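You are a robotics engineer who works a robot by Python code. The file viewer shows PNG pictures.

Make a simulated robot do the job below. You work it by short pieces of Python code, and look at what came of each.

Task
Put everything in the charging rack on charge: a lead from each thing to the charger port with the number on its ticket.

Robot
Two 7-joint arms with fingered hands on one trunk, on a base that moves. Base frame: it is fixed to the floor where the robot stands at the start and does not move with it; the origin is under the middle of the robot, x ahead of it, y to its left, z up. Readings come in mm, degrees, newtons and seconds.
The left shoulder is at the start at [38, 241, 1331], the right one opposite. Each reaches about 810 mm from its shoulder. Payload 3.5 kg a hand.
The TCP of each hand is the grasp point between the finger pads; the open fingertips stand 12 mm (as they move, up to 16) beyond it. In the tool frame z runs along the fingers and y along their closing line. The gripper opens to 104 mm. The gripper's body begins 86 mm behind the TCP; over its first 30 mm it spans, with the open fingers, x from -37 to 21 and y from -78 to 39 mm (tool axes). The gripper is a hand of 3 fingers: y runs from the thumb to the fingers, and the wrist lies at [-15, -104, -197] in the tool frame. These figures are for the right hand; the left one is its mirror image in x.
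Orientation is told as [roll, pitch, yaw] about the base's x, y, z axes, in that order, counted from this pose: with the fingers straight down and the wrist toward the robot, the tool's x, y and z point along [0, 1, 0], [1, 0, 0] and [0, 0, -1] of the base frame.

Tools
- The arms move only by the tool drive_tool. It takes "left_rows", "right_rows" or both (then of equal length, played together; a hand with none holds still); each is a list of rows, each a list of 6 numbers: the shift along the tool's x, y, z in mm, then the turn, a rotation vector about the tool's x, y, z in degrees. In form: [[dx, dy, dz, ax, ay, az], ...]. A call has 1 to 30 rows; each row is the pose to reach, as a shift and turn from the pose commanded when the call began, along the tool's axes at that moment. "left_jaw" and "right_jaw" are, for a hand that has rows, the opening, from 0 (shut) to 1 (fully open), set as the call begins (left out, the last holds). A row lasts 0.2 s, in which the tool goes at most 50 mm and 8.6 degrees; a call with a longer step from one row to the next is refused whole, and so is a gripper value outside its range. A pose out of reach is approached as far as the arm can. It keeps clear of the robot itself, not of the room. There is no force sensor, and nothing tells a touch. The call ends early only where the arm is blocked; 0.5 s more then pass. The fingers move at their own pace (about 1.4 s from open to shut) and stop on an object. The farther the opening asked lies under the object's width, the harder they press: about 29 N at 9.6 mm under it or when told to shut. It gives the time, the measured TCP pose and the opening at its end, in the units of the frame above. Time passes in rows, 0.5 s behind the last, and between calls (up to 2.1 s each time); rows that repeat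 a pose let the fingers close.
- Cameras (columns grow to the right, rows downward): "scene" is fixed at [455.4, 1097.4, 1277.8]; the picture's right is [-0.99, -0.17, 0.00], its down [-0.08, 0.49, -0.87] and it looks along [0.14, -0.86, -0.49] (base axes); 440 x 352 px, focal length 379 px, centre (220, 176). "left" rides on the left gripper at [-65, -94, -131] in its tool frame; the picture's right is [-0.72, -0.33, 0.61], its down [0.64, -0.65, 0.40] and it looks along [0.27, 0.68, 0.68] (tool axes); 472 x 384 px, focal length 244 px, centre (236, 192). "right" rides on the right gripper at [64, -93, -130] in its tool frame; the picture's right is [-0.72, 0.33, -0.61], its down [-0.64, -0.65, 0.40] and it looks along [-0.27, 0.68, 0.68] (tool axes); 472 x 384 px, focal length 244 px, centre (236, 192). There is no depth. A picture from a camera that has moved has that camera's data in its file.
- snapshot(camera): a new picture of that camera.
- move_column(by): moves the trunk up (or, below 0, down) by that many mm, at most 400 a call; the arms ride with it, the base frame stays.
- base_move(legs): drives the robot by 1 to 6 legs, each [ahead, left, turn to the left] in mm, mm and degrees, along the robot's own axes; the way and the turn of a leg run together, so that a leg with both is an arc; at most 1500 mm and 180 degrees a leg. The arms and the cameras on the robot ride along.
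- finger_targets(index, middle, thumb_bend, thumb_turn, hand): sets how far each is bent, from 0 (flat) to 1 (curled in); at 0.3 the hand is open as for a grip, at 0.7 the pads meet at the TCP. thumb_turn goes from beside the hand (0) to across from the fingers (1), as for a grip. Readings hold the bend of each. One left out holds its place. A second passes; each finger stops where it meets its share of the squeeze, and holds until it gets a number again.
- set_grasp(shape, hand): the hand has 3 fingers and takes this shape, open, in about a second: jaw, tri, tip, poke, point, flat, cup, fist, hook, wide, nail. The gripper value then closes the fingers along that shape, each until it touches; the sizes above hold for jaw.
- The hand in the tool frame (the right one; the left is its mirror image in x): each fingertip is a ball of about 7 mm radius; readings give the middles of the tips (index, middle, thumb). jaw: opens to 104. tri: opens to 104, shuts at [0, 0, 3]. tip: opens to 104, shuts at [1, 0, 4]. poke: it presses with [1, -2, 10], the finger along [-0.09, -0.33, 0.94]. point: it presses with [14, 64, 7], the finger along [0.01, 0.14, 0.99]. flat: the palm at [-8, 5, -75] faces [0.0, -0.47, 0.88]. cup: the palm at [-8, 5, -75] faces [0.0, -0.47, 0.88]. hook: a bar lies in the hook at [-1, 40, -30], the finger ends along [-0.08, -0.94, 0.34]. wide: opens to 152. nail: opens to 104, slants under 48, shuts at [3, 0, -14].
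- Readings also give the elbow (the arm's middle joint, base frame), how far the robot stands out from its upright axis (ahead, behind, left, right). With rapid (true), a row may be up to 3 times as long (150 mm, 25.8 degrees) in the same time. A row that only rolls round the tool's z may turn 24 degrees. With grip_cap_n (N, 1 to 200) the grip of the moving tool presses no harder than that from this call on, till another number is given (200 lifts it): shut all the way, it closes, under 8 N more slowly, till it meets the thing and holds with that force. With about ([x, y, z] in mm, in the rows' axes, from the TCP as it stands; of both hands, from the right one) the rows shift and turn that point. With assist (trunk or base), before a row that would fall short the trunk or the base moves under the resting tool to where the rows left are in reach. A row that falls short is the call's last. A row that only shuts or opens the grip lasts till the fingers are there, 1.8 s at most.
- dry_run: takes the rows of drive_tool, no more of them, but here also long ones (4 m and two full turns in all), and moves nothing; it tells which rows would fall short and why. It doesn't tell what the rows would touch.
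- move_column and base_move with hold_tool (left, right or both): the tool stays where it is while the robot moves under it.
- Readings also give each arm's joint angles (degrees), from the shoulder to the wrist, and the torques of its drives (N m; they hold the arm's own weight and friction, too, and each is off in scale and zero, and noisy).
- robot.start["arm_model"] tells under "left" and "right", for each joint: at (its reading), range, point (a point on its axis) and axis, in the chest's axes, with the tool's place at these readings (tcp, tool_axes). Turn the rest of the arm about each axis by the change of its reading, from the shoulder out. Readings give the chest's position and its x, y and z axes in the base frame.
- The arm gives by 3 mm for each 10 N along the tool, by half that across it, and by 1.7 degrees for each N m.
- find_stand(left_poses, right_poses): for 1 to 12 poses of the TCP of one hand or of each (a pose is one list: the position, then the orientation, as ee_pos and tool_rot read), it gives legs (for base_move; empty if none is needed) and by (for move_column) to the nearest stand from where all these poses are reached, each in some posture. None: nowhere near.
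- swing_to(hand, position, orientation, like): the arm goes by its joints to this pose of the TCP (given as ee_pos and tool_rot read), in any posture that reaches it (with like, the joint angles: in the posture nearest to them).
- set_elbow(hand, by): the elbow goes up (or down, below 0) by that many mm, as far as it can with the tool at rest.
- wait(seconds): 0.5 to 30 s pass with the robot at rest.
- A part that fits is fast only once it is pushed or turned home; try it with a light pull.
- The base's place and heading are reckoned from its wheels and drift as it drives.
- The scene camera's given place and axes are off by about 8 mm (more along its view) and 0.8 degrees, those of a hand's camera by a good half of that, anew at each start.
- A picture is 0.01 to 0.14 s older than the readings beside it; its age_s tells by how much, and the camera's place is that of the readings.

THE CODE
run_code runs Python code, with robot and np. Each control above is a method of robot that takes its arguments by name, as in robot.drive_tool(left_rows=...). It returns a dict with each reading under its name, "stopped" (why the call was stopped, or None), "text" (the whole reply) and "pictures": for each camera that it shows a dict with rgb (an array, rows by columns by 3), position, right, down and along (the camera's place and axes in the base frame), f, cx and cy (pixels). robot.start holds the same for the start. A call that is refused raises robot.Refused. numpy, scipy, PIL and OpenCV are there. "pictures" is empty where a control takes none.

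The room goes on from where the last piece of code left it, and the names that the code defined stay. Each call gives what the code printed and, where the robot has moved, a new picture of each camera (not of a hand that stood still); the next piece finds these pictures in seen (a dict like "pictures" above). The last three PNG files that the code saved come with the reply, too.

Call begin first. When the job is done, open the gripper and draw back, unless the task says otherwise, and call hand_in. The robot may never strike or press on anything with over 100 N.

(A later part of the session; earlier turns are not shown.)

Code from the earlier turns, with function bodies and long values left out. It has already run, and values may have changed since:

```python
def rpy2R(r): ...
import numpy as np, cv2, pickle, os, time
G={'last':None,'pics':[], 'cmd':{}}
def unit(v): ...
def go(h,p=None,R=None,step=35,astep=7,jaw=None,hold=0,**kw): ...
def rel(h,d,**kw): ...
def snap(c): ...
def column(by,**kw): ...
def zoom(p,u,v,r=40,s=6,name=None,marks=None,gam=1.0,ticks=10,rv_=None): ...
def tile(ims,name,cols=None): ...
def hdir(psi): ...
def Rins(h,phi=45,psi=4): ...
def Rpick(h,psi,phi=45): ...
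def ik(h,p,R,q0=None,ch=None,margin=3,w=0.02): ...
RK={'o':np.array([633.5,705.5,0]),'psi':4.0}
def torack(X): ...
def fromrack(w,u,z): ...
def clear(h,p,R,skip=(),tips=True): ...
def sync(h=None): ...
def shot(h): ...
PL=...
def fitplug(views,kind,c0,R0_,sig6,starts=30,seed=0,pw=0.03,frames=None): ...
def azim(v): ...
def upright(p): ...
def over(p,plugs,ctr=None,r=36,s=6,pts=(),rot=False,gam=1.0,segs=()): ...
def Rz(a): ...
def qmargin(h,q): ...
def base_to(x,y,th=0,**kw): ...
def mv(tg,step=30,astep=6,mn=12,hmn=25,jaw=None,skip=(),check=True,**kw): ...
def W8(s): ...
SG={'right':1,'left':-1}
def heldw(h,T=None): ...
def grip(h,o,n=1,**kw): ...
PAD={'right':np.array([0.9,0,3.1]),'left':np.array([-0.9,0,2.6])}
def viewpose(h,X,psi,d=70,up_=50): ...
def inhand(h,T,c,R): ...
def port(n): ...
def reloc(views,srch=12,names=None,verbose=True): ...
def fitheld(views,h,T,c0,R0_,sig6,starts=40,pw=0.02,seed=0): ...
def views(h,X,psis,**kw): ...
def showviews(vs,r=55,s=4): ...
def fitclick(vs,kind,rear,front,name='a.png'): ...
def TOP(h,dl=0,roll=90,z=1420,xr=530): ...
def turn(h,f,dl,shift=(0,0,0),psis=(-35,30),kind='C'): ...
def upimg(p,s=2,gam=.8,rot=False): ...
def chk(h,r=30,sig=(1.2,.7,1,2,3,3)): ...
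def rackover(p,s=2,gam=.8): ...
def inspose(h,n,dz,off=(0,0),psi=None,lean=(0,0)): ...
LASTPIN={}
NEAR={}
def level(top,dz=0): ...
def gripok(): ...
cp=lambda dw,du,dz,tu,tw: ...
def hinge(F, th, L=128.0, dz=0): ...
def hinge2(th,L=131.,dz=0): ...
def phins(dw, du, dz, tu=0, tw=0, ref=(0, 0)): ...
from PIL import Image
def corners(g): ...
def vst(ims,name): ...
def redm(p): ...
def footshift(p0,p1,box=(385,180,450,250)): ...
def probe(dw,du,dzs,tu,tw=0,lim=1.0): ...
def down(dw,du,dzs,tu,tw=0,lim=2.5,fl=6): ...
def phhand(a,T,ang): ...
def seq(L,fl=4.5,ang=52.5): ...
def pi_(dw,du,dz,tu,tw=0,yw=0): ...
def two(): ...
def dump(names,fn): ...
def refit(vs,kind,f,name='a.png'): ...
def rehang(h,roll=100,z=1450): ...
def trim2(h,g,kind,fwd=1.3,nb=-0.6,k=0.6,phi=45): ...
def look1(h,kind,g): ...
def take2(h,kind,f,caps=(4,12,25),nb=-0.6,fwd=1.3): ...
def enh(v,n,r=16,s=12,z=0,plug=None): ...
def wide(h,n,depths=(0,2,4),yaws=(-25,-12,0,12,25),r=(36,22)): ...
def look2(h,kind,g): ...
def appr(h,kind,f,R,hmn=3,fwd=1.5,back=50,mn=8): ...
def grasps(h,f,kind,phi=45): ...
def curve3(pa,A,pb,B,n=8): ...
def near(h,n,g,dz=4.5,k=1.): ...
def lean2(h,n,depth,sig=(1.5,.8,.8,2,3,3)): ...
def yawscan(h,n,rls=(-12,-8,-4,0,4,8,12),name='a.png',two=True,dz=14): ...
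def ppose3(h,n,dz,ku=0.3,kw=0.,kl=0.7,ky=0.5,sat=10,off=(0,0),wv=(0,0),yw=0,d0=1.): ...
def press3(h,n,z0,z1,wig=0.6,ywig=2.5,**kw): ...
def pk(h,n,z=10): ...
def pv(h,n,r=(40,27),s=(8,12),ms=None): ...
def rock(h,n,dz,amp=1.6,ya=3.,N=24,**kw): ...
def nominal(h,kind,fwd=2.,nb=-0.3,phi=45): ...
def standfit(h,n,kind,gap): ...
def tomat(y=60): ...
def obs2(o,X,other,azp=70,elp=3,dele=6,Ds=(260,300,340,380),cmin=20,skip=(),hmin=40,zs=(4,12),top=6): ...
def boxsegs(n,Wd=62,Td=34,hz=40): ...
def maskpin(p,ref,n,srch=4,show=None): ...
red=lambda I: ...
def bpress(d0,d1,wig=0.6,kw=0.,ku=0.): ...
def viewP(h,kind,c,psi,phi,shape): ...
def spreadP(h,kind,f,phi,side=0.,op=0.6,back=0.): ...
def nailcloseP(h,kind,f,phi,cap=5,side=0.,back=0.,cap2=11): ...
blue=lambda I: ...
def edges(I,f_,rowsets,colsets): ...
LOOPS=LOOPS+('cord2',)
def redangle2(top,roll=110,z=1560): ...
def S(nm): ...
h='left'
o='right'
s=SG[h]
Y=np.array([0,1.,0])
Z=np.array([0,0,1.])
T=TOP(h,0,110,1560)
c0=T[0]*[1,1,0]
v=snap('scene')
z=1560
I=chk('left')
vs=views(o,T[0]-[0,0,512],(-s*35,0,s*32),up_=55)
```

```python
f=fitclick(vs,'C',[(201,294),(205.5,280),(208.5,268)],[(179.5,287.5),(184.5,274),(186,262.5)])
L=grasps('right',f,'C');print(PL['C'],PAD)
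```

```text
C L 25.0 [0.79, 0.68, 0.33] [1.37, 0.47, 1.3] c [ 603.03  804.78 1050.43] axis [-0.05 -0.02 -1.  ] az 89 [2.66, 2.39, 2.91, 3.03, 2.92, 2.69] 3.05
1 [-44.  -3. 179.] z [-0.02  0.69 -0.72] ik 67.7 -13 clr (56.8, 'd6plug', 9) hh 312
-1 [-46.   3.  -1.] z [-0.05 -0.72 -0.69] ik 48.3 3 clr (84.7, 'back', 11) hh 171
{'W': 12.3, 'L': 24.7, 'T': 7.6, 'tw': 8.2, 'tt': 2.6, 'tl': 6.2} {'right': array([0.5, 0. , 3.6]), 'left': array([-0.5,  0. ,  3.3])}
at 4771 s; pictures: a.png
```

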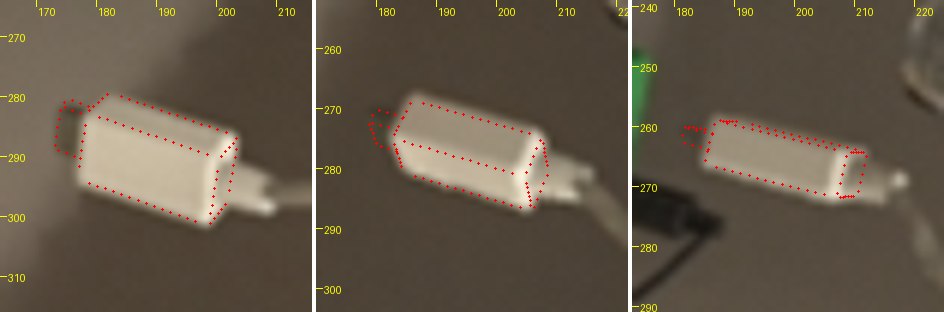

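```python
for nm in ['turn','autoturn','options','viewpose','graspR','RB','inhand','fitheld','base_to','column','lean']: print(S(nm))
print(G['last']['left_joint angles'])
for dl in (-60,-45,-30,30,45,60):
    T_=TOP('left',dl,110,1560);q,e=ik('left',*T_,margin=3);print(dl,round(e,1),round(qmargin('left',q)))
for ps in (-60,-40,-20,0,20,40,60):
    q,e=ik('right',f[0],Rins('right',45,ps),margin=3);print(ps,round(e,1),round(qmargin('right',q)),clear('right',f[0],Rins('right',45,ps),LOOPS))
```

```text
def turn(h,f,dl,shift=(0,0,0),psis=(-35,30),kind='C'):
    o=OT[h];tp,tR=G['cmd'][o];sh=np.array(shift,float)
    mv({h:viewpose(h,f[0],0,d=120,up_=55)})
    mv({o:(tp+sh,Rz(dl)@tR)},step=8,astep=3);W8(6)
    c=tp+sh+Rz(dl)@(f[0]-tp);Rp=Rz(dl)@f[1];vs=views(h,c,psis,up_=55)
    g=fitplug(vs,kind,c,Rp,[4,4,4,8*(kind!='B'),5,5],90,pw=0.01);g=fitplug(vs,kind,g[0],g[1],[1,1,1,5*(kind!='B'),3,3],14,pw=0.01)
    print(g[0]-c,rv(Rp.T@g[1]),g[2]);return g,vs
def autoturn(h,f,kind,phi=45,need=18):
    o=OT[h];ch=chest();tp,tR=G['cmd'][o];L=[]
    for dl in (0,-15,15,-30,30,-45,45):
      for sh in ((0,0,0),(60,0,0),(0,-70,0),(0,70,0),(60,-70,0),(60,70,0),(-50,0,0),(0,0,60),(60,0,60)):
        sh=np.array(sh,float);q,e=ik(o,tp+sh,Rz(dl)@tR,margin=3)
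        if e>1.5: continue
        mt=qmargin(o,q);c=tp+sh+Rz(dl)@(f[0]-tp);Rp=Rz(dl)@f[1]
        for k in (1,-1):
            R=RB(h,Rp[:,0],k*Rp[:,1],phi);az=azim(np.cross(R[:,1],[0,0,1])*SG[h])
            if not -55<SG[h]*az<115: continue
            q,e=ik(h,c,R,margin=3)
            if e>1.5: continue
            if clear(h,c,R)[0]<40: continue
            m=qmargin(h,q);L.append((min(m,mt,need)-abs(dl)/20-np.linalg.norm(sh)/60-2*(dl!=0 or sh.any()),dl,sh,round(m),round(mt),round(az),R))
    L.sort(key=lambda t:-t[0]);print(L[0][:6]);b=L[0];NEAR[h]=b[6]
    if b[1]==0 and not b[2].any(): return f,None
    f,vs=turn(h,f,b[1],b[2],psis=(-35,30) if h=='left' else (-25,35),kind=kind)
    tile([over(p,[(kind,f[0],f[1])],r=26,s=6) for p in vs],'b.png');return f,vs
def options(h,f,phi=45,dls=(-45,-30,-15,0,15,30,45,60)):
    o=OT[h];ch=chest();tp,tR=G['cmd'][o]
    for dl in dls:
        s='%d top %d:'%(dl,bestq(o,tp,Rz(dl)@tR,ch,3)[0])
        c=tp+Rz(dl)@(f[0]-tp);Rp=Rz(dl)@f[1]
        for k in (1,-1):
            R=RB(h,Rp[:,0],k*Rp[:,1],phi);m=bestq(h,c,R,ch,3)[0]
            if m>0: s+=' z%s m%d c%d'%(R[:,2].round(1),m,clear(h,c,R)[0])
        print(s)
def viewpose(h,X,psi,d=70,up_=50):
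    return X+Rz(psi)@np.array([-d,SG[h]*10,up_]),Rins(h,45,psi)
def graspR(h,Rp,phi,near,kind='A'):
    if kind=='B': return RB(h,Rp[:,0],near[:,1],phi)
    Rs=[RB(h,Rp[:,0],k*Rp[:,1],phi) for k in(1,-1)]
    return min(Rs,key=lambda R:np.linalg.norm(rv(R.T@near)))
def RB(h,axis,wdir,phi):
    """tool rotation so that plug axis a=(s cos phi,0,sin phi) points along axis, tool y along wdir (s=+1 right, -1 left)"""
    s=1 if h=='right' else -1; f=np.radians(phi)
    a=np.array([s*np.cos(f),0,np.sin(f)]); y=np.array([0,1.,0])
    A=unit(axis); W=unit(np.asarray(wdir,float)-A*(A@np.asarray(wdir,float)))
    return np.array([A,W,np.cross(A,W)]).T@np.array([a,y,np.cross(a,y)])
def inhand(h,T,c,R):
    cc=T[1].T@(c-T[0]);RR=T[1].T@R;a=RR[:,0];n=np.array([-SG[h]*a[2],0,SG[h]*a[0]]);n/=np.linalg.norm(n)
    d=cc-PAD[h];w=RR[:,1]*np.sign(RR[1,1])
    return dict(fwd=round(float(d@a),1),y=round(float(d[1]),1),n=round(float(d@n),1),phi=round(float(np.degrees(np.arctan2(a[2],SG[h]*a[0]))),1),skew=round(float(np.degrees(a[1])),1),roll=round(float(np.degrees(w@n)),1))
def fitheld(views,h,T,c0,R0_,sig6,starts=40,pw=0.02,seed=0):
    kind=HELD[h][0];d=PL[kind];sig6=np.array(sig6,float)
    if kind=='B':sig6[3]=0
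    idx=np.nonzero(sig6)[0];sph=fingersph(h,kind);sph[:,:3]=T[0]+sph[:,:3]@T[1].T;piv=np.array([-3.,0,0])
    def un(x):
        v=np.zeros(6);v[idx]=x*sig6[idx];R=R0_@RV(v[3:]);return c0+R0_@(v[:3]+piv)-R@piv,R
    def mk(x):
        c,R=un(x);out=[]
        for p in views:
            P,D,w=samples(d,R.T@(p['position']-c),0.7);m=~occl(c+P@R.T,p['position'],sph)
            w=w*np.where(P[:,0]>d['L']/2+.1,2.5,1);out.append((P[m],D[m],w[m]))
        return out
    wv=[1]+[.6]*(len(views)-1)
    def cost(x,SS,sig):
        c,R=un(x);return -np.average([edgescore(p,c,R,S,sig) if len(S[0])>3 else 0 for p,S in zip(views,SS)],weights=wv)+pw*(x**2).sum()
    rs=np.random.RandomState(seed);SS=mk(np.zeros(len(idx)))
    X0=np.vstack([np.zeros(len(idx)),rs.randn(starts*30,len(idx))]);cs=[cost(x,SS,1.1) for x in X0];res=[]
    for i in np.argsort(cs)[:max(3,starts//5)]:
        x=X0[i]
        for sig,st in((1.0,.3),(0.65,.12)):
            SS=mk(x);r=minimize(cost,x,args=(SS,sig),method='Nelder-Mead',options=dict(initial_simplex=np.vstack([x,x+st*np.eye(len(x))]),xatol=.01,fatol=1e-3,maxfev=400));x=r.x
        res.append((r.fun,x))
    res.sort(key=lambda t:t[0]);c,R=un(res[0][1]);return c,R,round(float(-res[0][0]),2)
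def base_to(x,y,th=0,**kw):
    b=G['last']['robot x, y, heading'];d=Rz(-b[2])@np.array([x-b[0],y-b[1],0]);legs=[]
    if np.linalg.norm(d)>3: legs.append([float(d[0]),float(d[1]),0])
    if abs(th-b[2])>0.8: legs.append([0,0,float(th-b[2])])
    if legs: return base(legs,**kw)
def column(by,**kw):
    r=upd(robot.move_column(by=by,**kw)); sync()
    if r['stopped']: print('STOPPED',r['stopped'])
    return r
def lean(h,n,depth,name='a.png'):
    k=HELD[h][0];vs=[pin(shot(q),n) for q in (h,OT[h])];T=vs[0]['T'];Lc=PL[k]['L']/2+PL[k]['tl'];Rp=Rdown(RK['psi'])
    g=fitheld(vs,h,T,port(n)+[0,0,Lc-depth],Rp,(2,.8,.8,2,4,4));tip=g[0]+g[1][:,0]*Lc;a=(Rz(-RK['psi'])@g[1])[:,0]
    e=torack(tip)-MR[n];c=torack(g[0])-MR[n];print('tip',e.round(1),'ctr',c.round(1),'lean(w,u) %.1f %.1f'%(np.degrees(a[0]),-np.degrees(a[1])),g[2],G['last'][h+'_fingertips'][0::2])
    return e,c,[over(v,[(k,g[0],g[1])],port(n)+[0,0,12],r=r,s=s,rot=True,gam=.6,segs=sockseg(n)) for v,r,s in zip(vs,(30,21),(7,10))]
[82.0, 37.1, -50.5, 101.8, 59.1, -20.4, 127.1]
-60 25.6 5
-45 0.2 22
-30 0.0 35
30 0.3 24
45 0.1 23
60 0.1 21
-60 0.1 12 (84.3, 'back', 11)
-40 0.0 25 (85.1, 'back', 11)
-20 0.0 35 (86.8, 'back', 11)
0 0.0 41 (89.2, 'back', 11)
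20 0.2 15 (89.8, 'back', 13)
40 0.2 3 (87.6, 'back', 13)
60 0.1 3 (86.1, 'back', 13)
at 4771 s; pictures: none, as the robot has not moved
```

```python
f,vs=turn('right',f,55,psis=(-40,-10,25),kind='C')
n_=f[1][:,2]*np.sign(f[1][0,2]);print(f[0],f[1][:,0],azim(n_))
tile([over(p,[('C',f[0],f[1])],r=30,s=6) for p in vs],'a.png')
L=grasps('right',f,'C');print(G['last']['left_fingertips'])
```

```text
[ 14.72 -11.15  -1.06] [-14.73   0.81  -5.79] 2.23
[ 601.8   806.7  1049.37] [ 0.05  0.03 -1.  ] -21.184921721304974
1 [ -43.    3. -111.] z [-0.62  0.28 -0.73] ik 130.3 5 clr (84.0, 'd4plug', 0) hh 302
-1 [-47.  -3.  69.] z [ 0.7  -0.24 -0.68] ik 0.0 35 clr (87.1, 'back', 11) hh 193
[[-0.7, 11.5, 4.9], [9.6, -2.8, -57.7], [1.3, -13.6, 2.7]]
at 4793 s; pictures: scene, right, left, a.png
```

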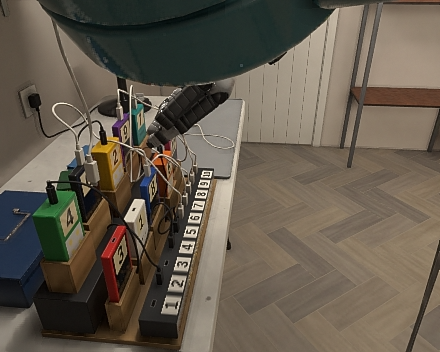

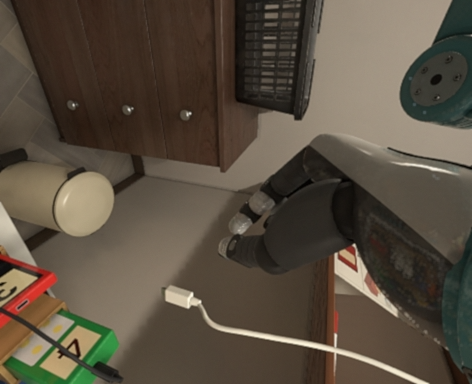

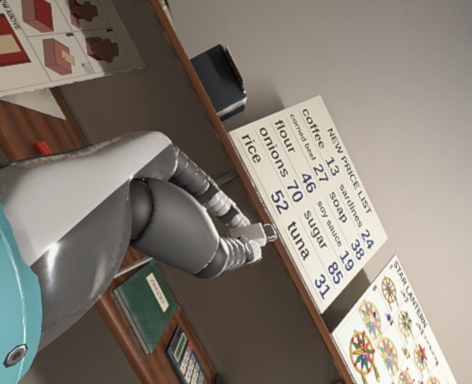

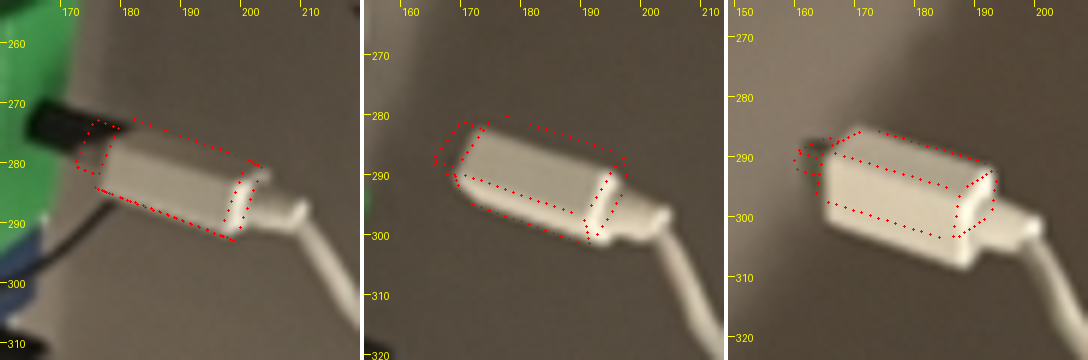

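```python
f=fitclick(vs,'C',[(200.5,286.5),(193.5,295),(189.5,300)],[(178,280),(171,287.5),(167,292.5)])
L=grasps('right',f,'C')
```

```text
C L 25.2 [0.34, 0.64, 0.31] [0.42, 0.82, 1.13] c [ 602.91  805.22 1049.61] axis [ 0.02  0.02 -1.  ] az 82 [2.66, 2.45, 2.86, 3.05, 2.98, 2.54] 3.08
1 [-46.   1. 172.] z [ 0.11  0.71 -0.69] ik 43.0 4 clr (65.6, 'd6plug', 9) hh 321
-1 [-44.  -1.  -8.] z [-0.08 -0.69 -0.72] ik 49.7 3 clr (84.8, 'back', 11) hh 227
at 4793 s; pictures: a.png
```

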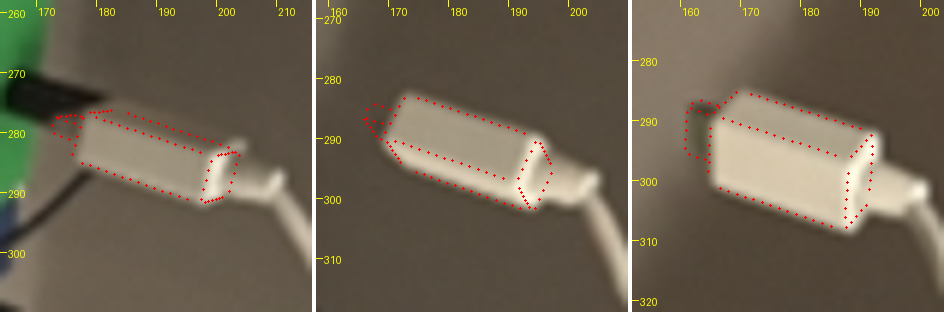

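```python
print(S('look'));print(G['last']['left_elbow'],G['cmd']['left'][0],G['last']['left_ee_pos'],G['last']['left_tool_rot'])
mv({'right':(np.array([500,600,1250.]),Rins('right',15,5))},step=16,skip=LOOPS)
v=shot('right');upimg(v,2,.8).rotate(-upright(v),Image.BICUBIC,expand=True).save('a.png')
```

```text
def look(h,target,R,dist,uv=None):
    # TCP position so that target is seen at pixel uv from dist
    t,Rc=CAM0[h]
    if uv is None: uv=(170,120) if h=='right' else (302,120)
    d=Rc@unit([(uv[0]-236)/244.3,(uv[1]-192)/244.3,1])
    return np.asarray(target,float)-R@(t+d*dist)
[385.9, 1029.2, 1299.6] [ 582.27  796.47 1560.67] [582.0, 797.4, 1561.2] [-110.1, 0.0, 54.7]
at 4796 s; pictures: scene, right, a.png
```

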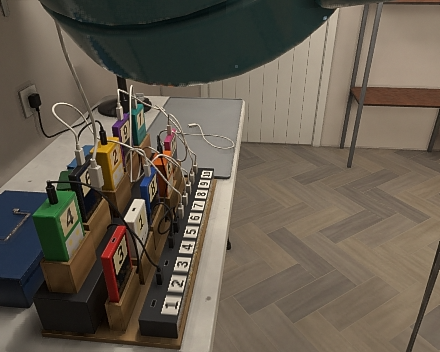

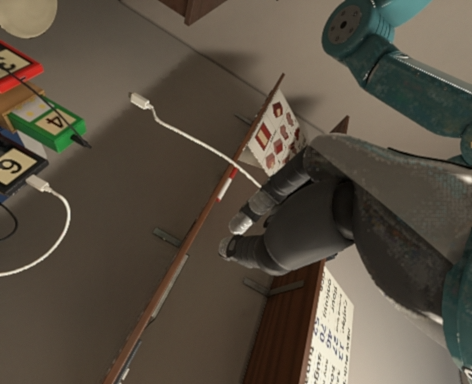

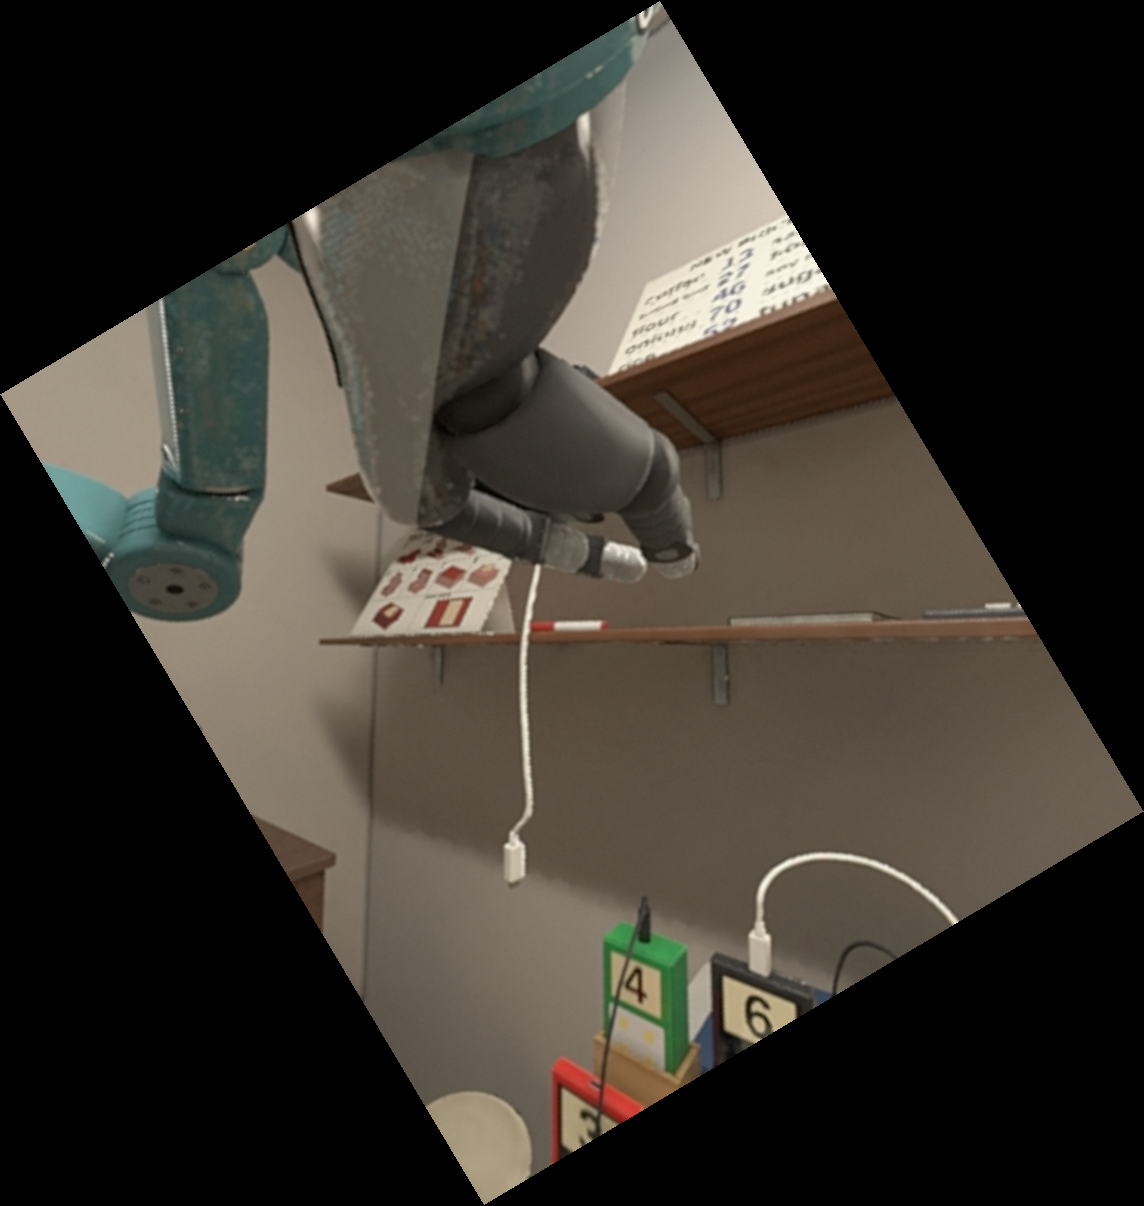

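```python
mv({'right':viewpose('right',f[0],0,d=110,up_=70)},step=16,skip=LOOPS);W8(3)
vs=views('right',f[0]+[-12,8,-3],(-40,-10,25),up_=55);showviews(vs,r=50,s=5)
```

```text
at 4813 s; pictures: scene, right, a.png
```

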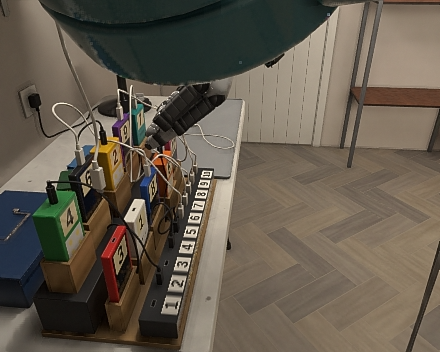

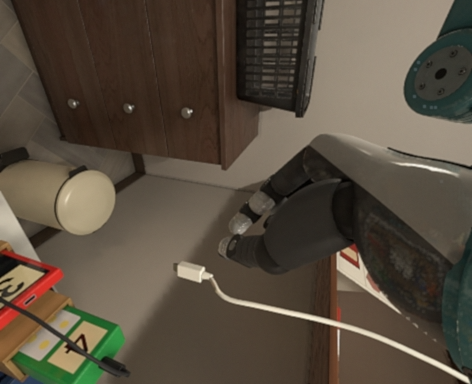

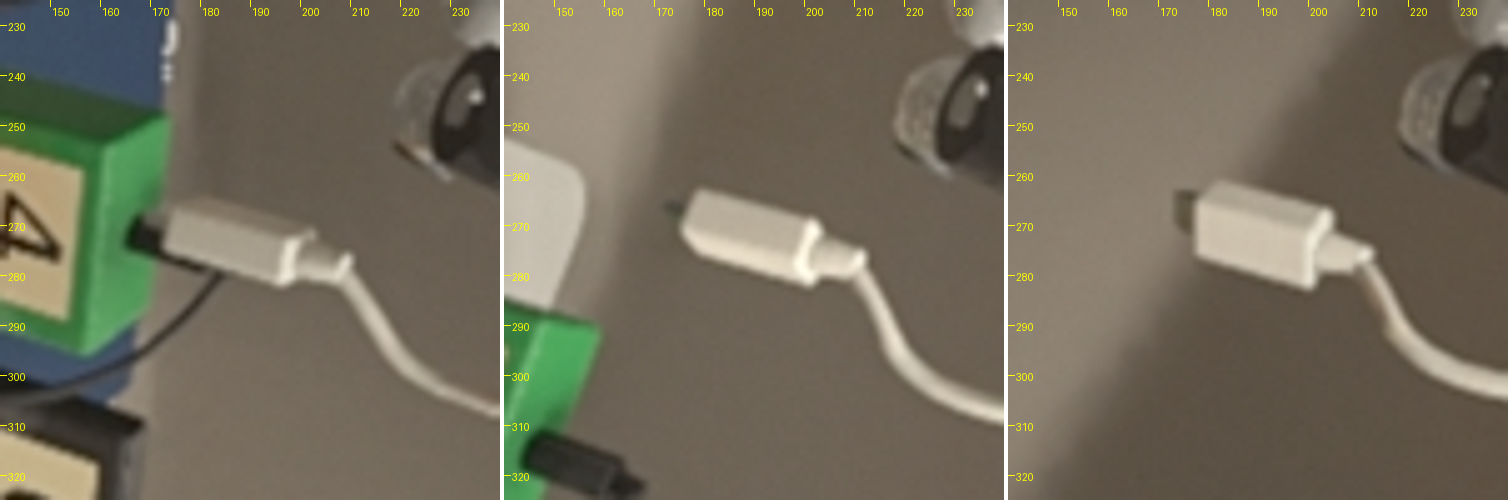

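```python
f=fitclick(vs,'C',[(199,276),(201,275.5),(202.5,275)],[(174.5,270),(177.5,269.5),(179.5,268.5)])
L=grasps('right',f,'C')
for sh in ((0,0,0),(60,0,0),(0,-80,0),(0,80,0),(60,-80,0),(60,80,0),(0,0,60),(-60,0,0)):
    print(sh,[ (round(ik('right',f[0]+sh,R_,margin=3)[1],1),round(qmargin('right',ik('right',f[0]+sh,R_,margin=3)[0]))) for R_ in L])
```

```text
C L 25.2 [0.27, 0.56, 0.47] [0.86, 0.57, 0.94] c [ 588.1   815.52 1049.82] axis [ 0.   -0.03 -1.  ] az 82 [2.68, 2.41, 3.0, 3.18, 3.12, 2.72] 3.21
1 [-44.   0. 172.] z [ 0.1   0.68 -0.72] ik 37.1 -15 clr (76.6, 'd6plug', 9) hh 305
-1 [-46.  -0.  -8.] z [-0.1  -0.72 -0.69] ik 70.9 3 clr (94.0, 'back', 11) hh 233
(0, 0, 0) [(37.1, -15), (70.9, 3)]
(60, 0, 0) [(83.0, -15), (87.9, 3)]
(0, -80, 0) [(25.3, -15), (4.6, 3)]
(0, 80, 0) [(49.0, 4), (145.6, 3)]
(60, -80, 0) [(72.7, -15), (32.2, 3)]
(60, 80, 0) [(96.6, 4), (149.2, 3)]
(0, 0, 60) [(27.7, -15), (55.0, 3)]
(-60, 0, 0) [(0.1, 4), (42.5, 3)]
at 4813 s; pictures: a.png
```

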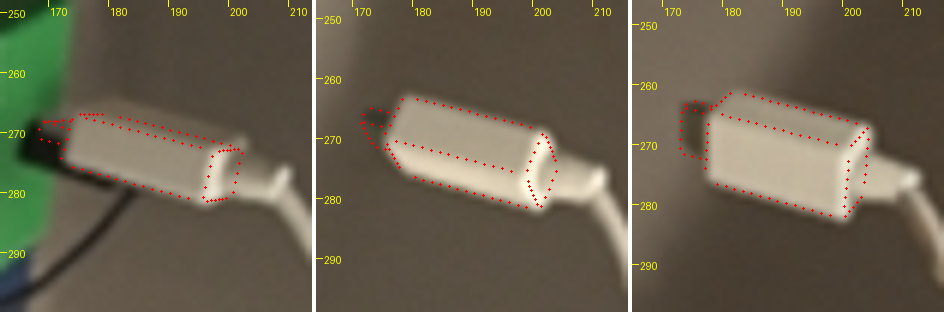

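```python
tp,tR=G['cmd']['left'];res=[]
for dx in (-160,-120,-80,-40,0):
  for dy in (-200,-150,-100,-50,0,60,120):
    for dz in (0,):
        sh=np.array([dx,dy,dz],float);best=None
        for dl in (0,-25,-55):
            q,e=ik('left',tp+sh,Rz(dl)@tR,margin=3)
            if e<1.5 and (best is None or qmargin('left',q)>best[0]+8): best=(round(qmargin('left',q)),dl)
        if best is None: continue
        for k,R_ in enumerate(L):
            q,e=ik('right',f[0]+sh,R_,margin=3)
            if e<1.5: res.append((round(qmargin('right',q)),k,dx,dy,dz,best,np.round(q).astype(int).tolist()))
res.sort(key=lambda t:-t[0])
for r_ in res[:14]: print(r_)
print(G['last']['right_joint angles'])
```

```text
(6, 1, 0, -150, 0, (27, -55), [61, -6, -72, 60, -2, -109, 41])
(5, 0, -160, -100, 0, (11, -25), [106, 20, -142, 89, 1, 56, -3])
(5, 0, -120, -100, 0, (16, -25), [103, 17, -142, 76, 2, 64, -3])
(5, 0, -120, -50, 0, (16, -55), [102, 9, -142, 73, 7, 62, -2])
(5, 0, -80, -200, 0, (22, -55), [99, 24, -142, 60, -3, 81, -8])
(5, 0, -80, -150, 0, (19, -25), [99, 18, -142, 61, 0, 77, -6])
(5, 0, -80, -100, 0, (21, -25), [99, 12, -142, 60, 4, 74, -4])
(5, 0, -80, -50, 0, (25, -55), [98, 5, -142, 56, 8, 73, -2])
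(5, 0, -40, -200, 0, (23, -55), [91, 16, -142, 37, 0, 94, -9])
(5, 0, -40, -150, 0, (26, -55), [92, 11, -142, 39, 3, 90, -6])
(5, 0, -40, -100, 0, (29, -55), [91, 5, -142, 36, 6, 88, -3])
(5, 1, 0, -100, 0, (31, -55), [63, -18, -71, 44, -3, -105, 43])
(4, 0, -160, -200, 0, (21, -55), [106, 35, -143, 89, -10, 65, -5])
(4, 1, -160, -200, 0, (21, -55), [13, -10, -42, 109, -64, -111, 3])
[99.9, 26.6, -119.1, 105.2, 64.4, -8.8, -30.7]
at 4813 s; pictures: none, as the robot has not moved
```

```python
mv({'right':viewpose('right',f[0]+[0,-40,0],-10,d=130,up_=70)},step=16,skip=LOOPS)
for dl in (10,20,30): 
    q,e=ik('left',tp+[0,-40,0],Rz(dl)@tR,margin=3);print(dl,round(e,1),round(qmargin('left',q)))
mv({'left':(tp+[0,-40,10],Rz(15)@tR)},step=12,astep=4);W8(6)
vs=views('right',f[0]+[0,-40,10],(-30,10),up_=55);showviews(vs,r=50,s=5)
```

```text
10 0.0 16
20 0.0 9
30 0.2 3
at 4827 s; pictures: scene, right, left, a.png
```

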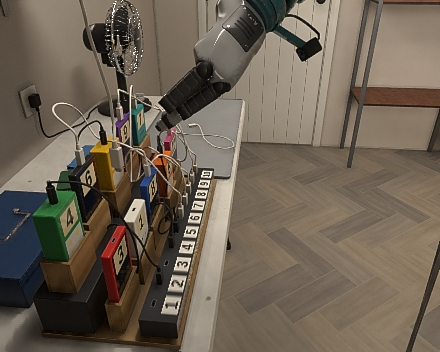

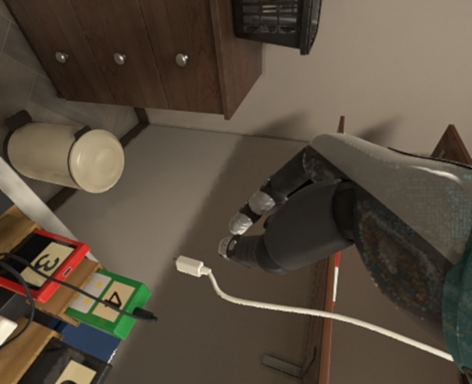

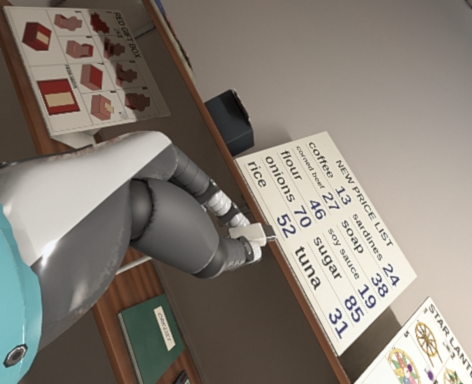

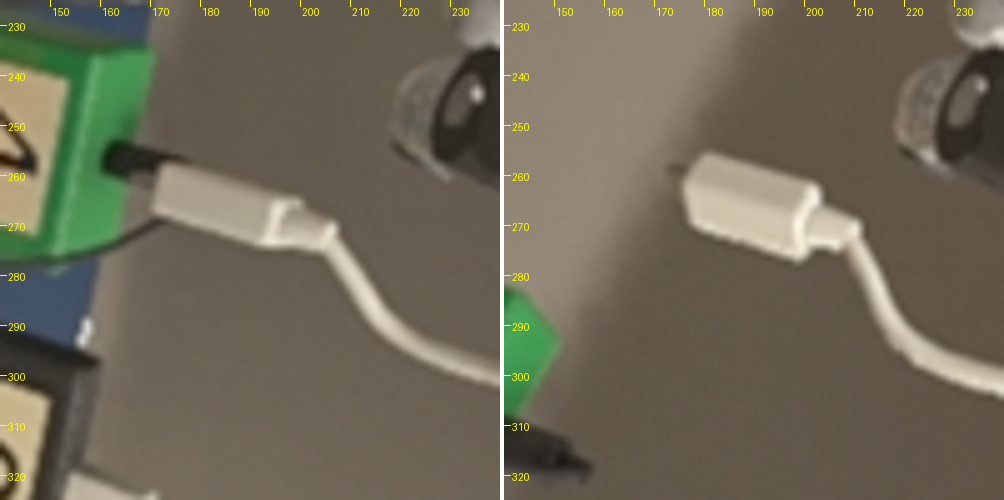

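```python
f=fitclick(vs,'C',[(196,269.5),(200.5,269.5)],[(171.5,263),(178.5,263)])
for phi in (30,45,60):
    s_=''
    for ps in (-100,-90,-80,-70,-60,-40,-10,10,25,40,60):
        q,e=ik('right',f[0],Rins('right',phi,ps),margin=3);s_+=' %d:%s'%(ps,round(qmargin('right',q)) if e<1.5 else 'x')
    print(phi,s_)
```

```text
C L 25.1 [0.6, 0.59] [1.63, 1.56] c [ 582.74  781.85 1060.51] axis [-0.02  0.01 -1.  ] az 81 [2.65, 2.53, 2.89, 3.01, 3.02, 2.41] 3.11
30  -100:x -90:x -80:x -70:5 -60:13 -40:26 -10:42 10:45 25:39 40:7 60:4
45  -100:x -90:x -80:5 -70:12 -60:18 -40:30 -10:45 10:47 25:3 40:5 60:5
60  -100:3 -90:8 -80:14 -70:19 -60:24 -40:34 -10:44 10:40 25:43 40:38 60:12
at 4827 s; pictures: a.png
```

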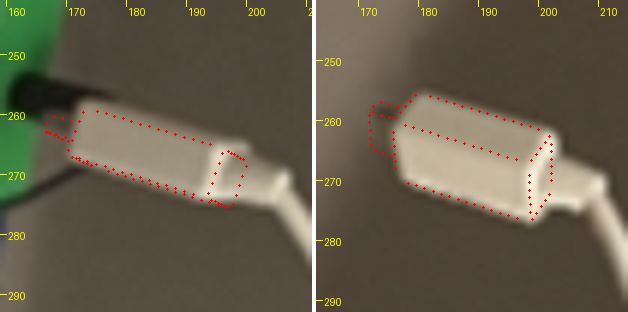

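```python
h='right';R=Rins(h,55,-9);c=f[0].copy();p=c-R@PAD[h];nn=unit(R[:,2]*[1,1,0])
mv({h:(p-55*nn,R)},step=12,skip=LOOPS,jaw={h:28/104},grip_cap_n=200);mv({h:(p,R)},step=8,skip=LOOPS);W8(.5)
a=shot(h);g=fitplug([a],'C',f[0],f[1],[1.5,1.2,1.2,4,2.5,2.5],20);d=a['T'][1].T@(g[0]-a['T'][0])-PAD[h];print(d,g[2])
go(h,g[0]-R@PAD[h],R,step=3);c=g[0]
grip(h,0.0,grip_cap_n=3);print(G['last']['right_fingertips']);a1=shot(h)
mv({h:[(c-Rins(h,55,ps)@PAD[h],Rins(h,55,ps)) for ps in (-30,-55,-80)]},step=10,astep=6,skip=LOOPS);W8(1);a2=shot(h)
grip(h,26/104,grip_cap_n=200);W8(1.5);a3=shot(h)
R=G['cmd'][h][1];mv({h:(G['cmd'][h][0]-55*unit(R[:,2]*[1,1,0]),R)},step=8,skip=LOOPS)
tile([zoom(q,225,240,40,4,gam=.8) for q in (a,a1,a2,a3)],'b.png')
mv({h:viewpose(h,c,-45,d=90,up_=55)},step=14,skip=LOOPS,jaw={h:0.06})
vs=views('right',c,(-30,15),up_=55);showviews(vs,r=50,s=5);print(G['last']['left_fingertips'])
```

```text
[ 0.71 -1.11 -0.24] 3.07
[[1.0, 8.3, 4.5], [-9.0, -3.3, -50.6], [-0.7, -12.0, 3.2]]
[[-0.7, 11.5, 4.9], [9.6, -2.8, -57.7], [1.3, -13.6, 2.7]]
at 4850 s; pictures: scene, right, b.png, a.png
```

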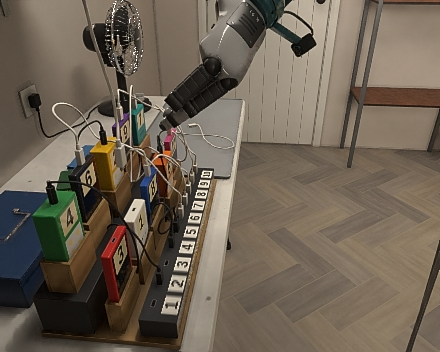

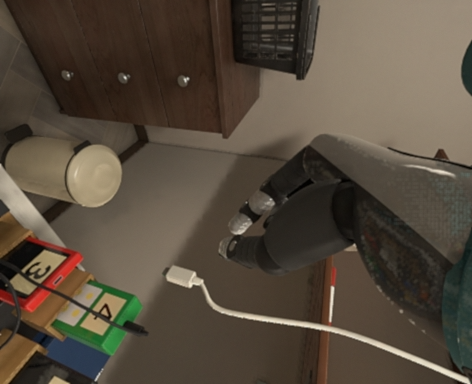

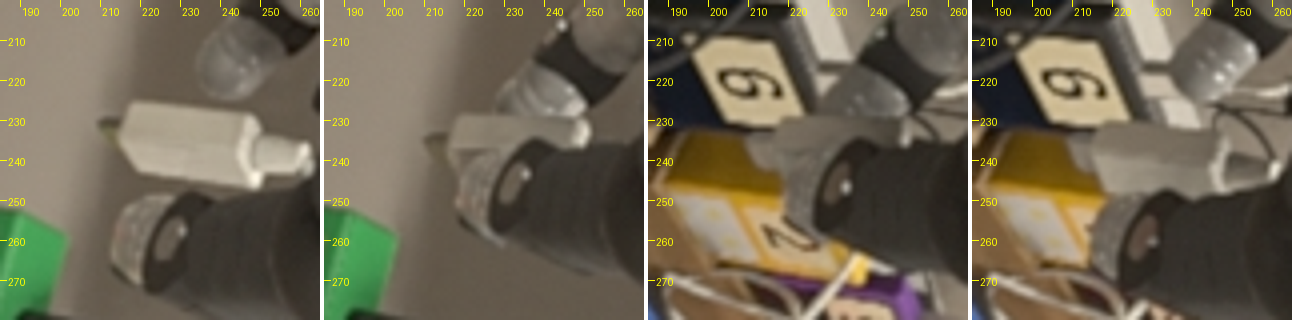

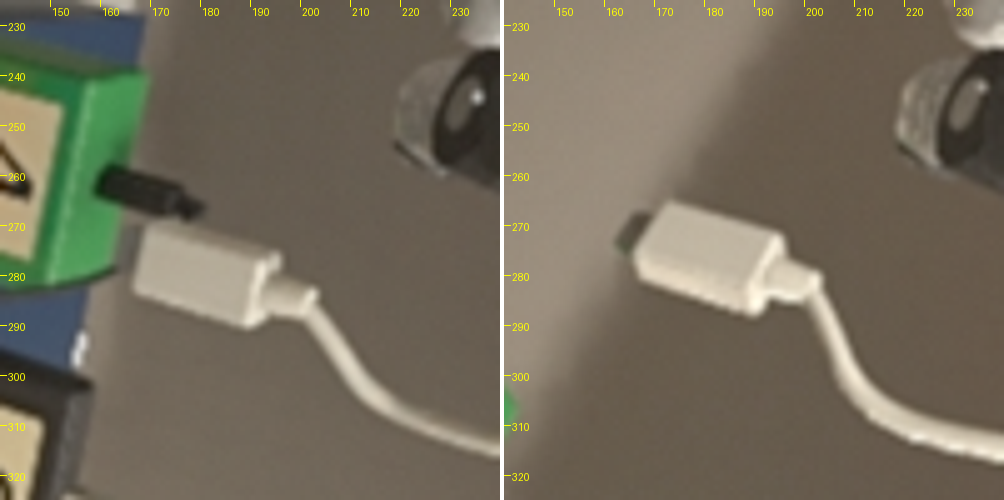

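```python
f=fitclick(vs,'C',[(193,283),(192.5,279.5)],[(169,276.5),(169.5,273)])
L=grasps('right',f,'C')
```

```text
C L 25.1 [0.12, 0.12] [0.72, 0.71] c [ 580.75  777.34 1058.61] axis [-0.    0.01 -1.  ] az 10 [3.04, 2.88, 2.34, 2.44, 2.57, 3.0] 3.05
1 [-45.   1. -80.] z [-0.7  -0.11 -0.71] ik 123.9 0 clr (100.8, 'd4plug', 0) hh 298
-1 [-45.  -1. 100.] z [ 0.7   0.13 -0.71] ik 0.0 40 clr (115.1, 'back', 11) hh 195
at 4850 s; pictures: a.png
```

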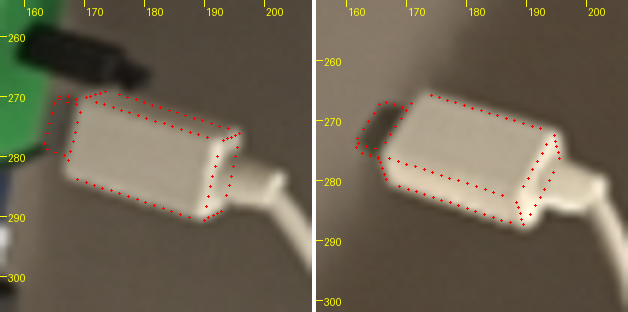

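```python
NEAR['right']=L[1];take2('right','C',f,caps=(4,10,17),nb=-0.3,fwd=1.5)
```

```text
pred {'fwd': 2.9, 'y': 0.1, 'n': 0.5, 'phi': 45.0, 'skew': -0.0, 'roll': -0.1} 
seen {'fwd': 2.3, 'y': 0.1, 'n': -0.3, 'phi': 46.6, 'skew': 0.6, 'roll': -2.3} 2.87
seen {'fwd': 1.3, 'y': -0.8, 'n': -0.2, 'phi': 46.2, 'skew': 0.8, 'roll': -2.1} 2.89
right {'fwd': 2.8, 'y': -1.2, 'n': 2.3, 'phi': 45.3, 'skew': -3.0, 'roll': -0.3} 1.9
6.2 [[1.3, 9.4, 4.2], [-8.2, -1.3, -57.5], [0.0, -12.0, 3.8]]
at 4861 s; pictures: scene, right, a.png
```

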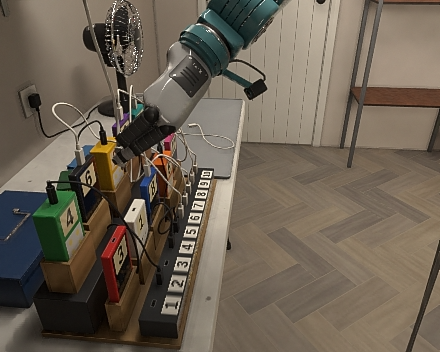

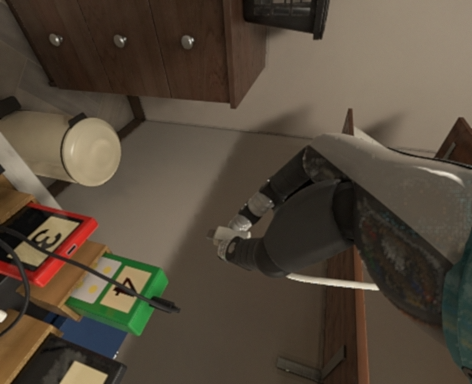

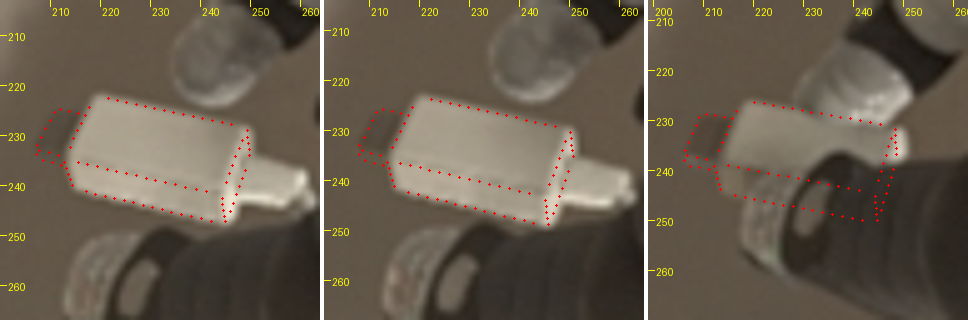

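```python
rel('right',[0,0,25],step=12)
level('left',dz=110);column(-70);base_to(105,740,hold_tool='both')
vs=[shot('left'),shot('right')];reloc(vs,20);print(RK);w=hdir(RK['psi']);uu=-hdir(RK['psi']+90)
gripok()
rackover(vs[0],2,.7).save('a.png');rackover(vs[1],2,.7).save('b.png');print(torack(G['cmd']['left'][0]),torack(G['cmd']['right'][0]))
```

```text
reloc n 8 shift [-0.19 -1.01 -0.19  0.68] err med/max 0.31 0.41
reloc n 8 shift [-0.01  0.01 -0.03  0.01] err med/max 0.32 0.42
{'o': array([571.69, 762.6 ,   0.05]), 'psi': np.float64(12.07798874090095)}
left [-0.7, 11.5, 4.9] [1.3, -13.6, 2.7]
right [1.3, 9.4, 4.2] [0.9, -11.6, 1.3]
[  34.99 -139.06 1109.55] [ -23.09  136.18 1109.75]
at 4876 s; pictures: scene, right, left, a.png, b.png
```

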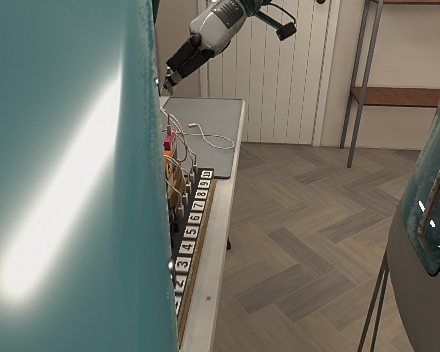

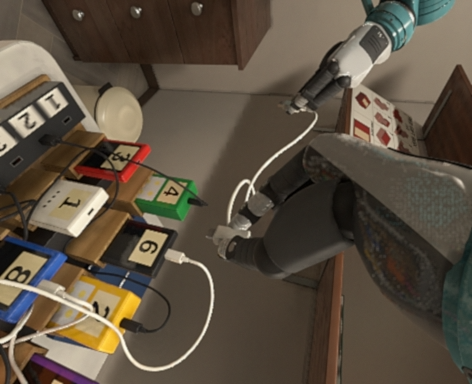

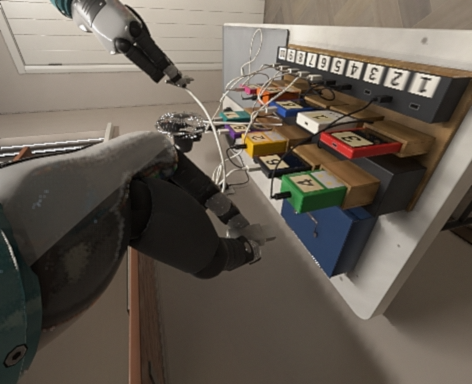

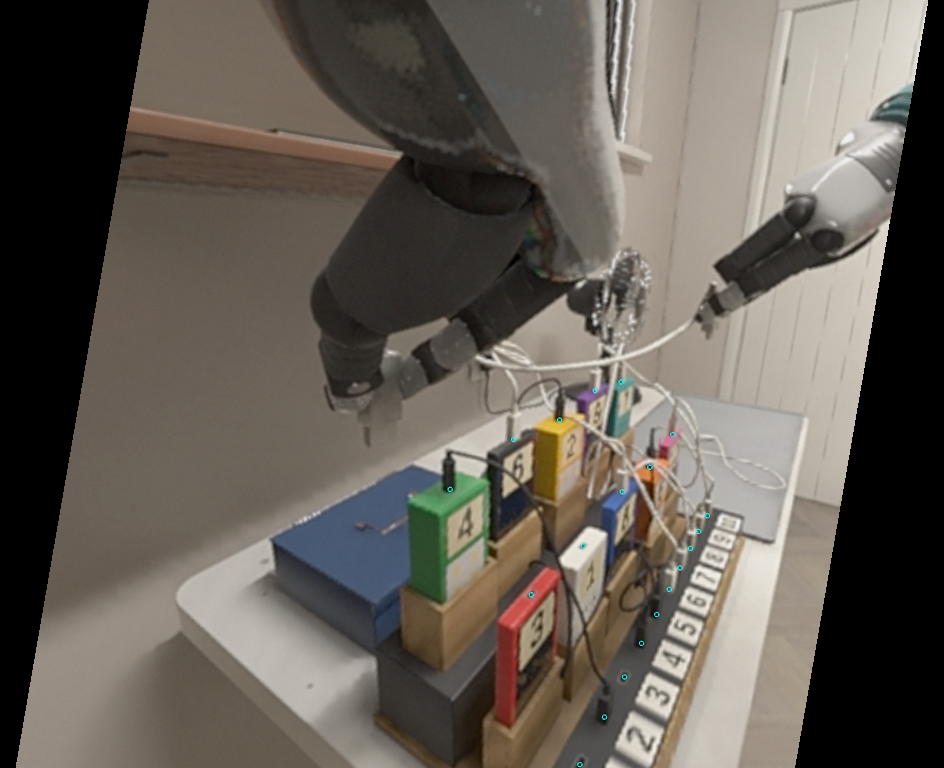

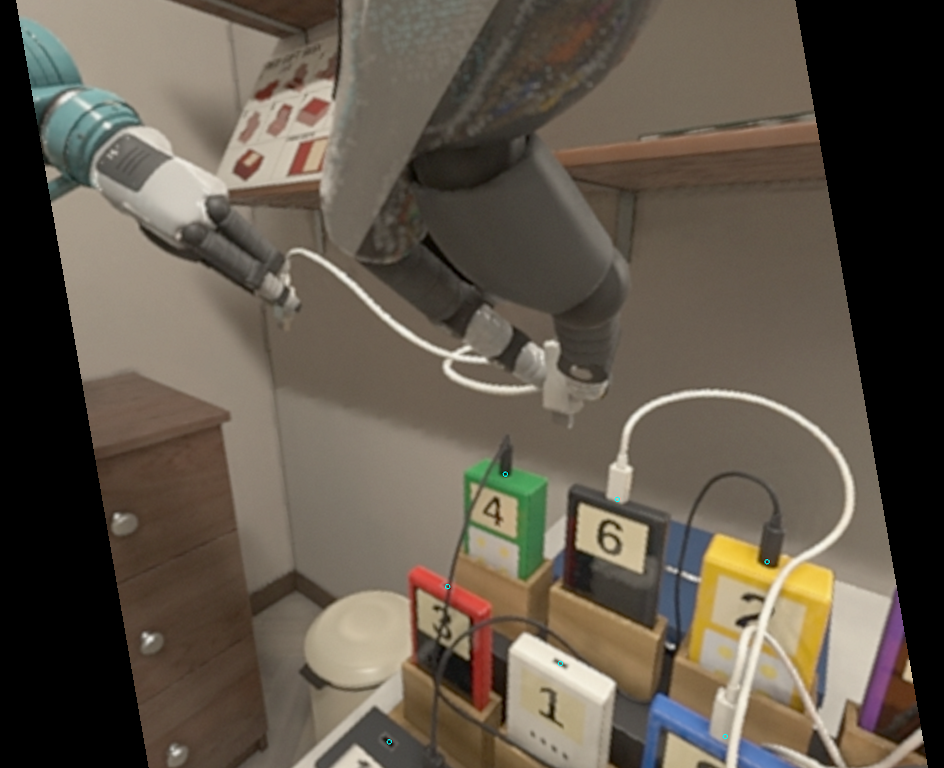

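```python
h='right';o='left';n='d3';LASTPIN.clear()
ps=inspose(h,n,3)
OB=obs2(o,port(n),ps,azp=68,elp=18,dele=8,Ds=(300,340),skip=LOOPS,hmin=85)
ob=OB[0];print(type(ob),len(ob))
```

```text
obs [  56. -158. 1001.] cam [ -64. -292. 1013.] el,az,D,clr,hh,phi,dps,uv [19, 69, 340, 121, 92, 30, 15, 200, 130]
obs [  49. -158. 1036.] cam [ -69. -292. 1008.] el,az,D,clr,hh,phi,dps,uv [18, 68, 340, 134, 99, 15, 15, 170, 100]
obs [  66. -179.  915.] cam [ -80. -243. 1000.] el,az,D,clr,hh,phi,dps,uv [19, 62, 300, 104, 91, 60, -15, 260, 70]
obs [  11. -134. 1031.] cam [ -68. -294. 1003.] el,az,D,clr,hh,phi,dps,uv [17, 68, 340, 138, 92, 15, 30, 140, 160]
obs [  81. -196.  986.] cam [ -70. -295.  997.] el,az,D,clr,hh,phi,dps,uv [16, 68, 340, 132, 114, 30, 0, 230, 70]
obs [ 112. -160.  962.] cam [ -30. -259. 1012.] el,az,D,clr,hh,phi,dps,uv [21, 73, 300, 82, 90, 45, 0, 230, 70]
<class 'tuple'> 2
at 4876 s; pictures: none, as the robot has not moved
```

```python
pr=inspose(h,n,75,off=(-5,-36))
mv({h:[(fromrack(-10,40,1090),pr[1]),pr],o:[(ob[0]+[0,0,80],ob[1]),ob]},step=14,mn=8,skip=LOOPS)
W8(.5);vs=[shot(h),shot(o)];T=vs[0]['T'];k,c,R=heldw(h,T)
g=fitheld(vs,h,T,c,R,(1.2,1.2,1.5,5,4,4));print(inhand(h,T,g[0],g[1]),g[2]);gripok()
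tile([over(vs[0],[(k,g[0],g[1])],r=27,s=9,rot=True,gam=.6),over(vs[1],[(k,g[0],g[1])],r=18,s=13,rot=True,gam=.6),over(vs[1],[],g[0],r=18,s=13,rot=True,gam=.6)],'a.png')
rackover(vs[1],2,.7).save('b.png')
```

```text
{'fwd': 1.9, 'y': -1.7, 'n': 1.1, 'phi': 42.7, 'skew': -3.0, 'roll': 4.3} 2.42
left [-0.7, 11.5, 4.9] [1.3, -13.6, 2.7]
right [1.3, 9.4, 4.2] [1.3, -12.9, 3.3]
at 4880 s; pictures: scene, right, left, a.png, b.png
```

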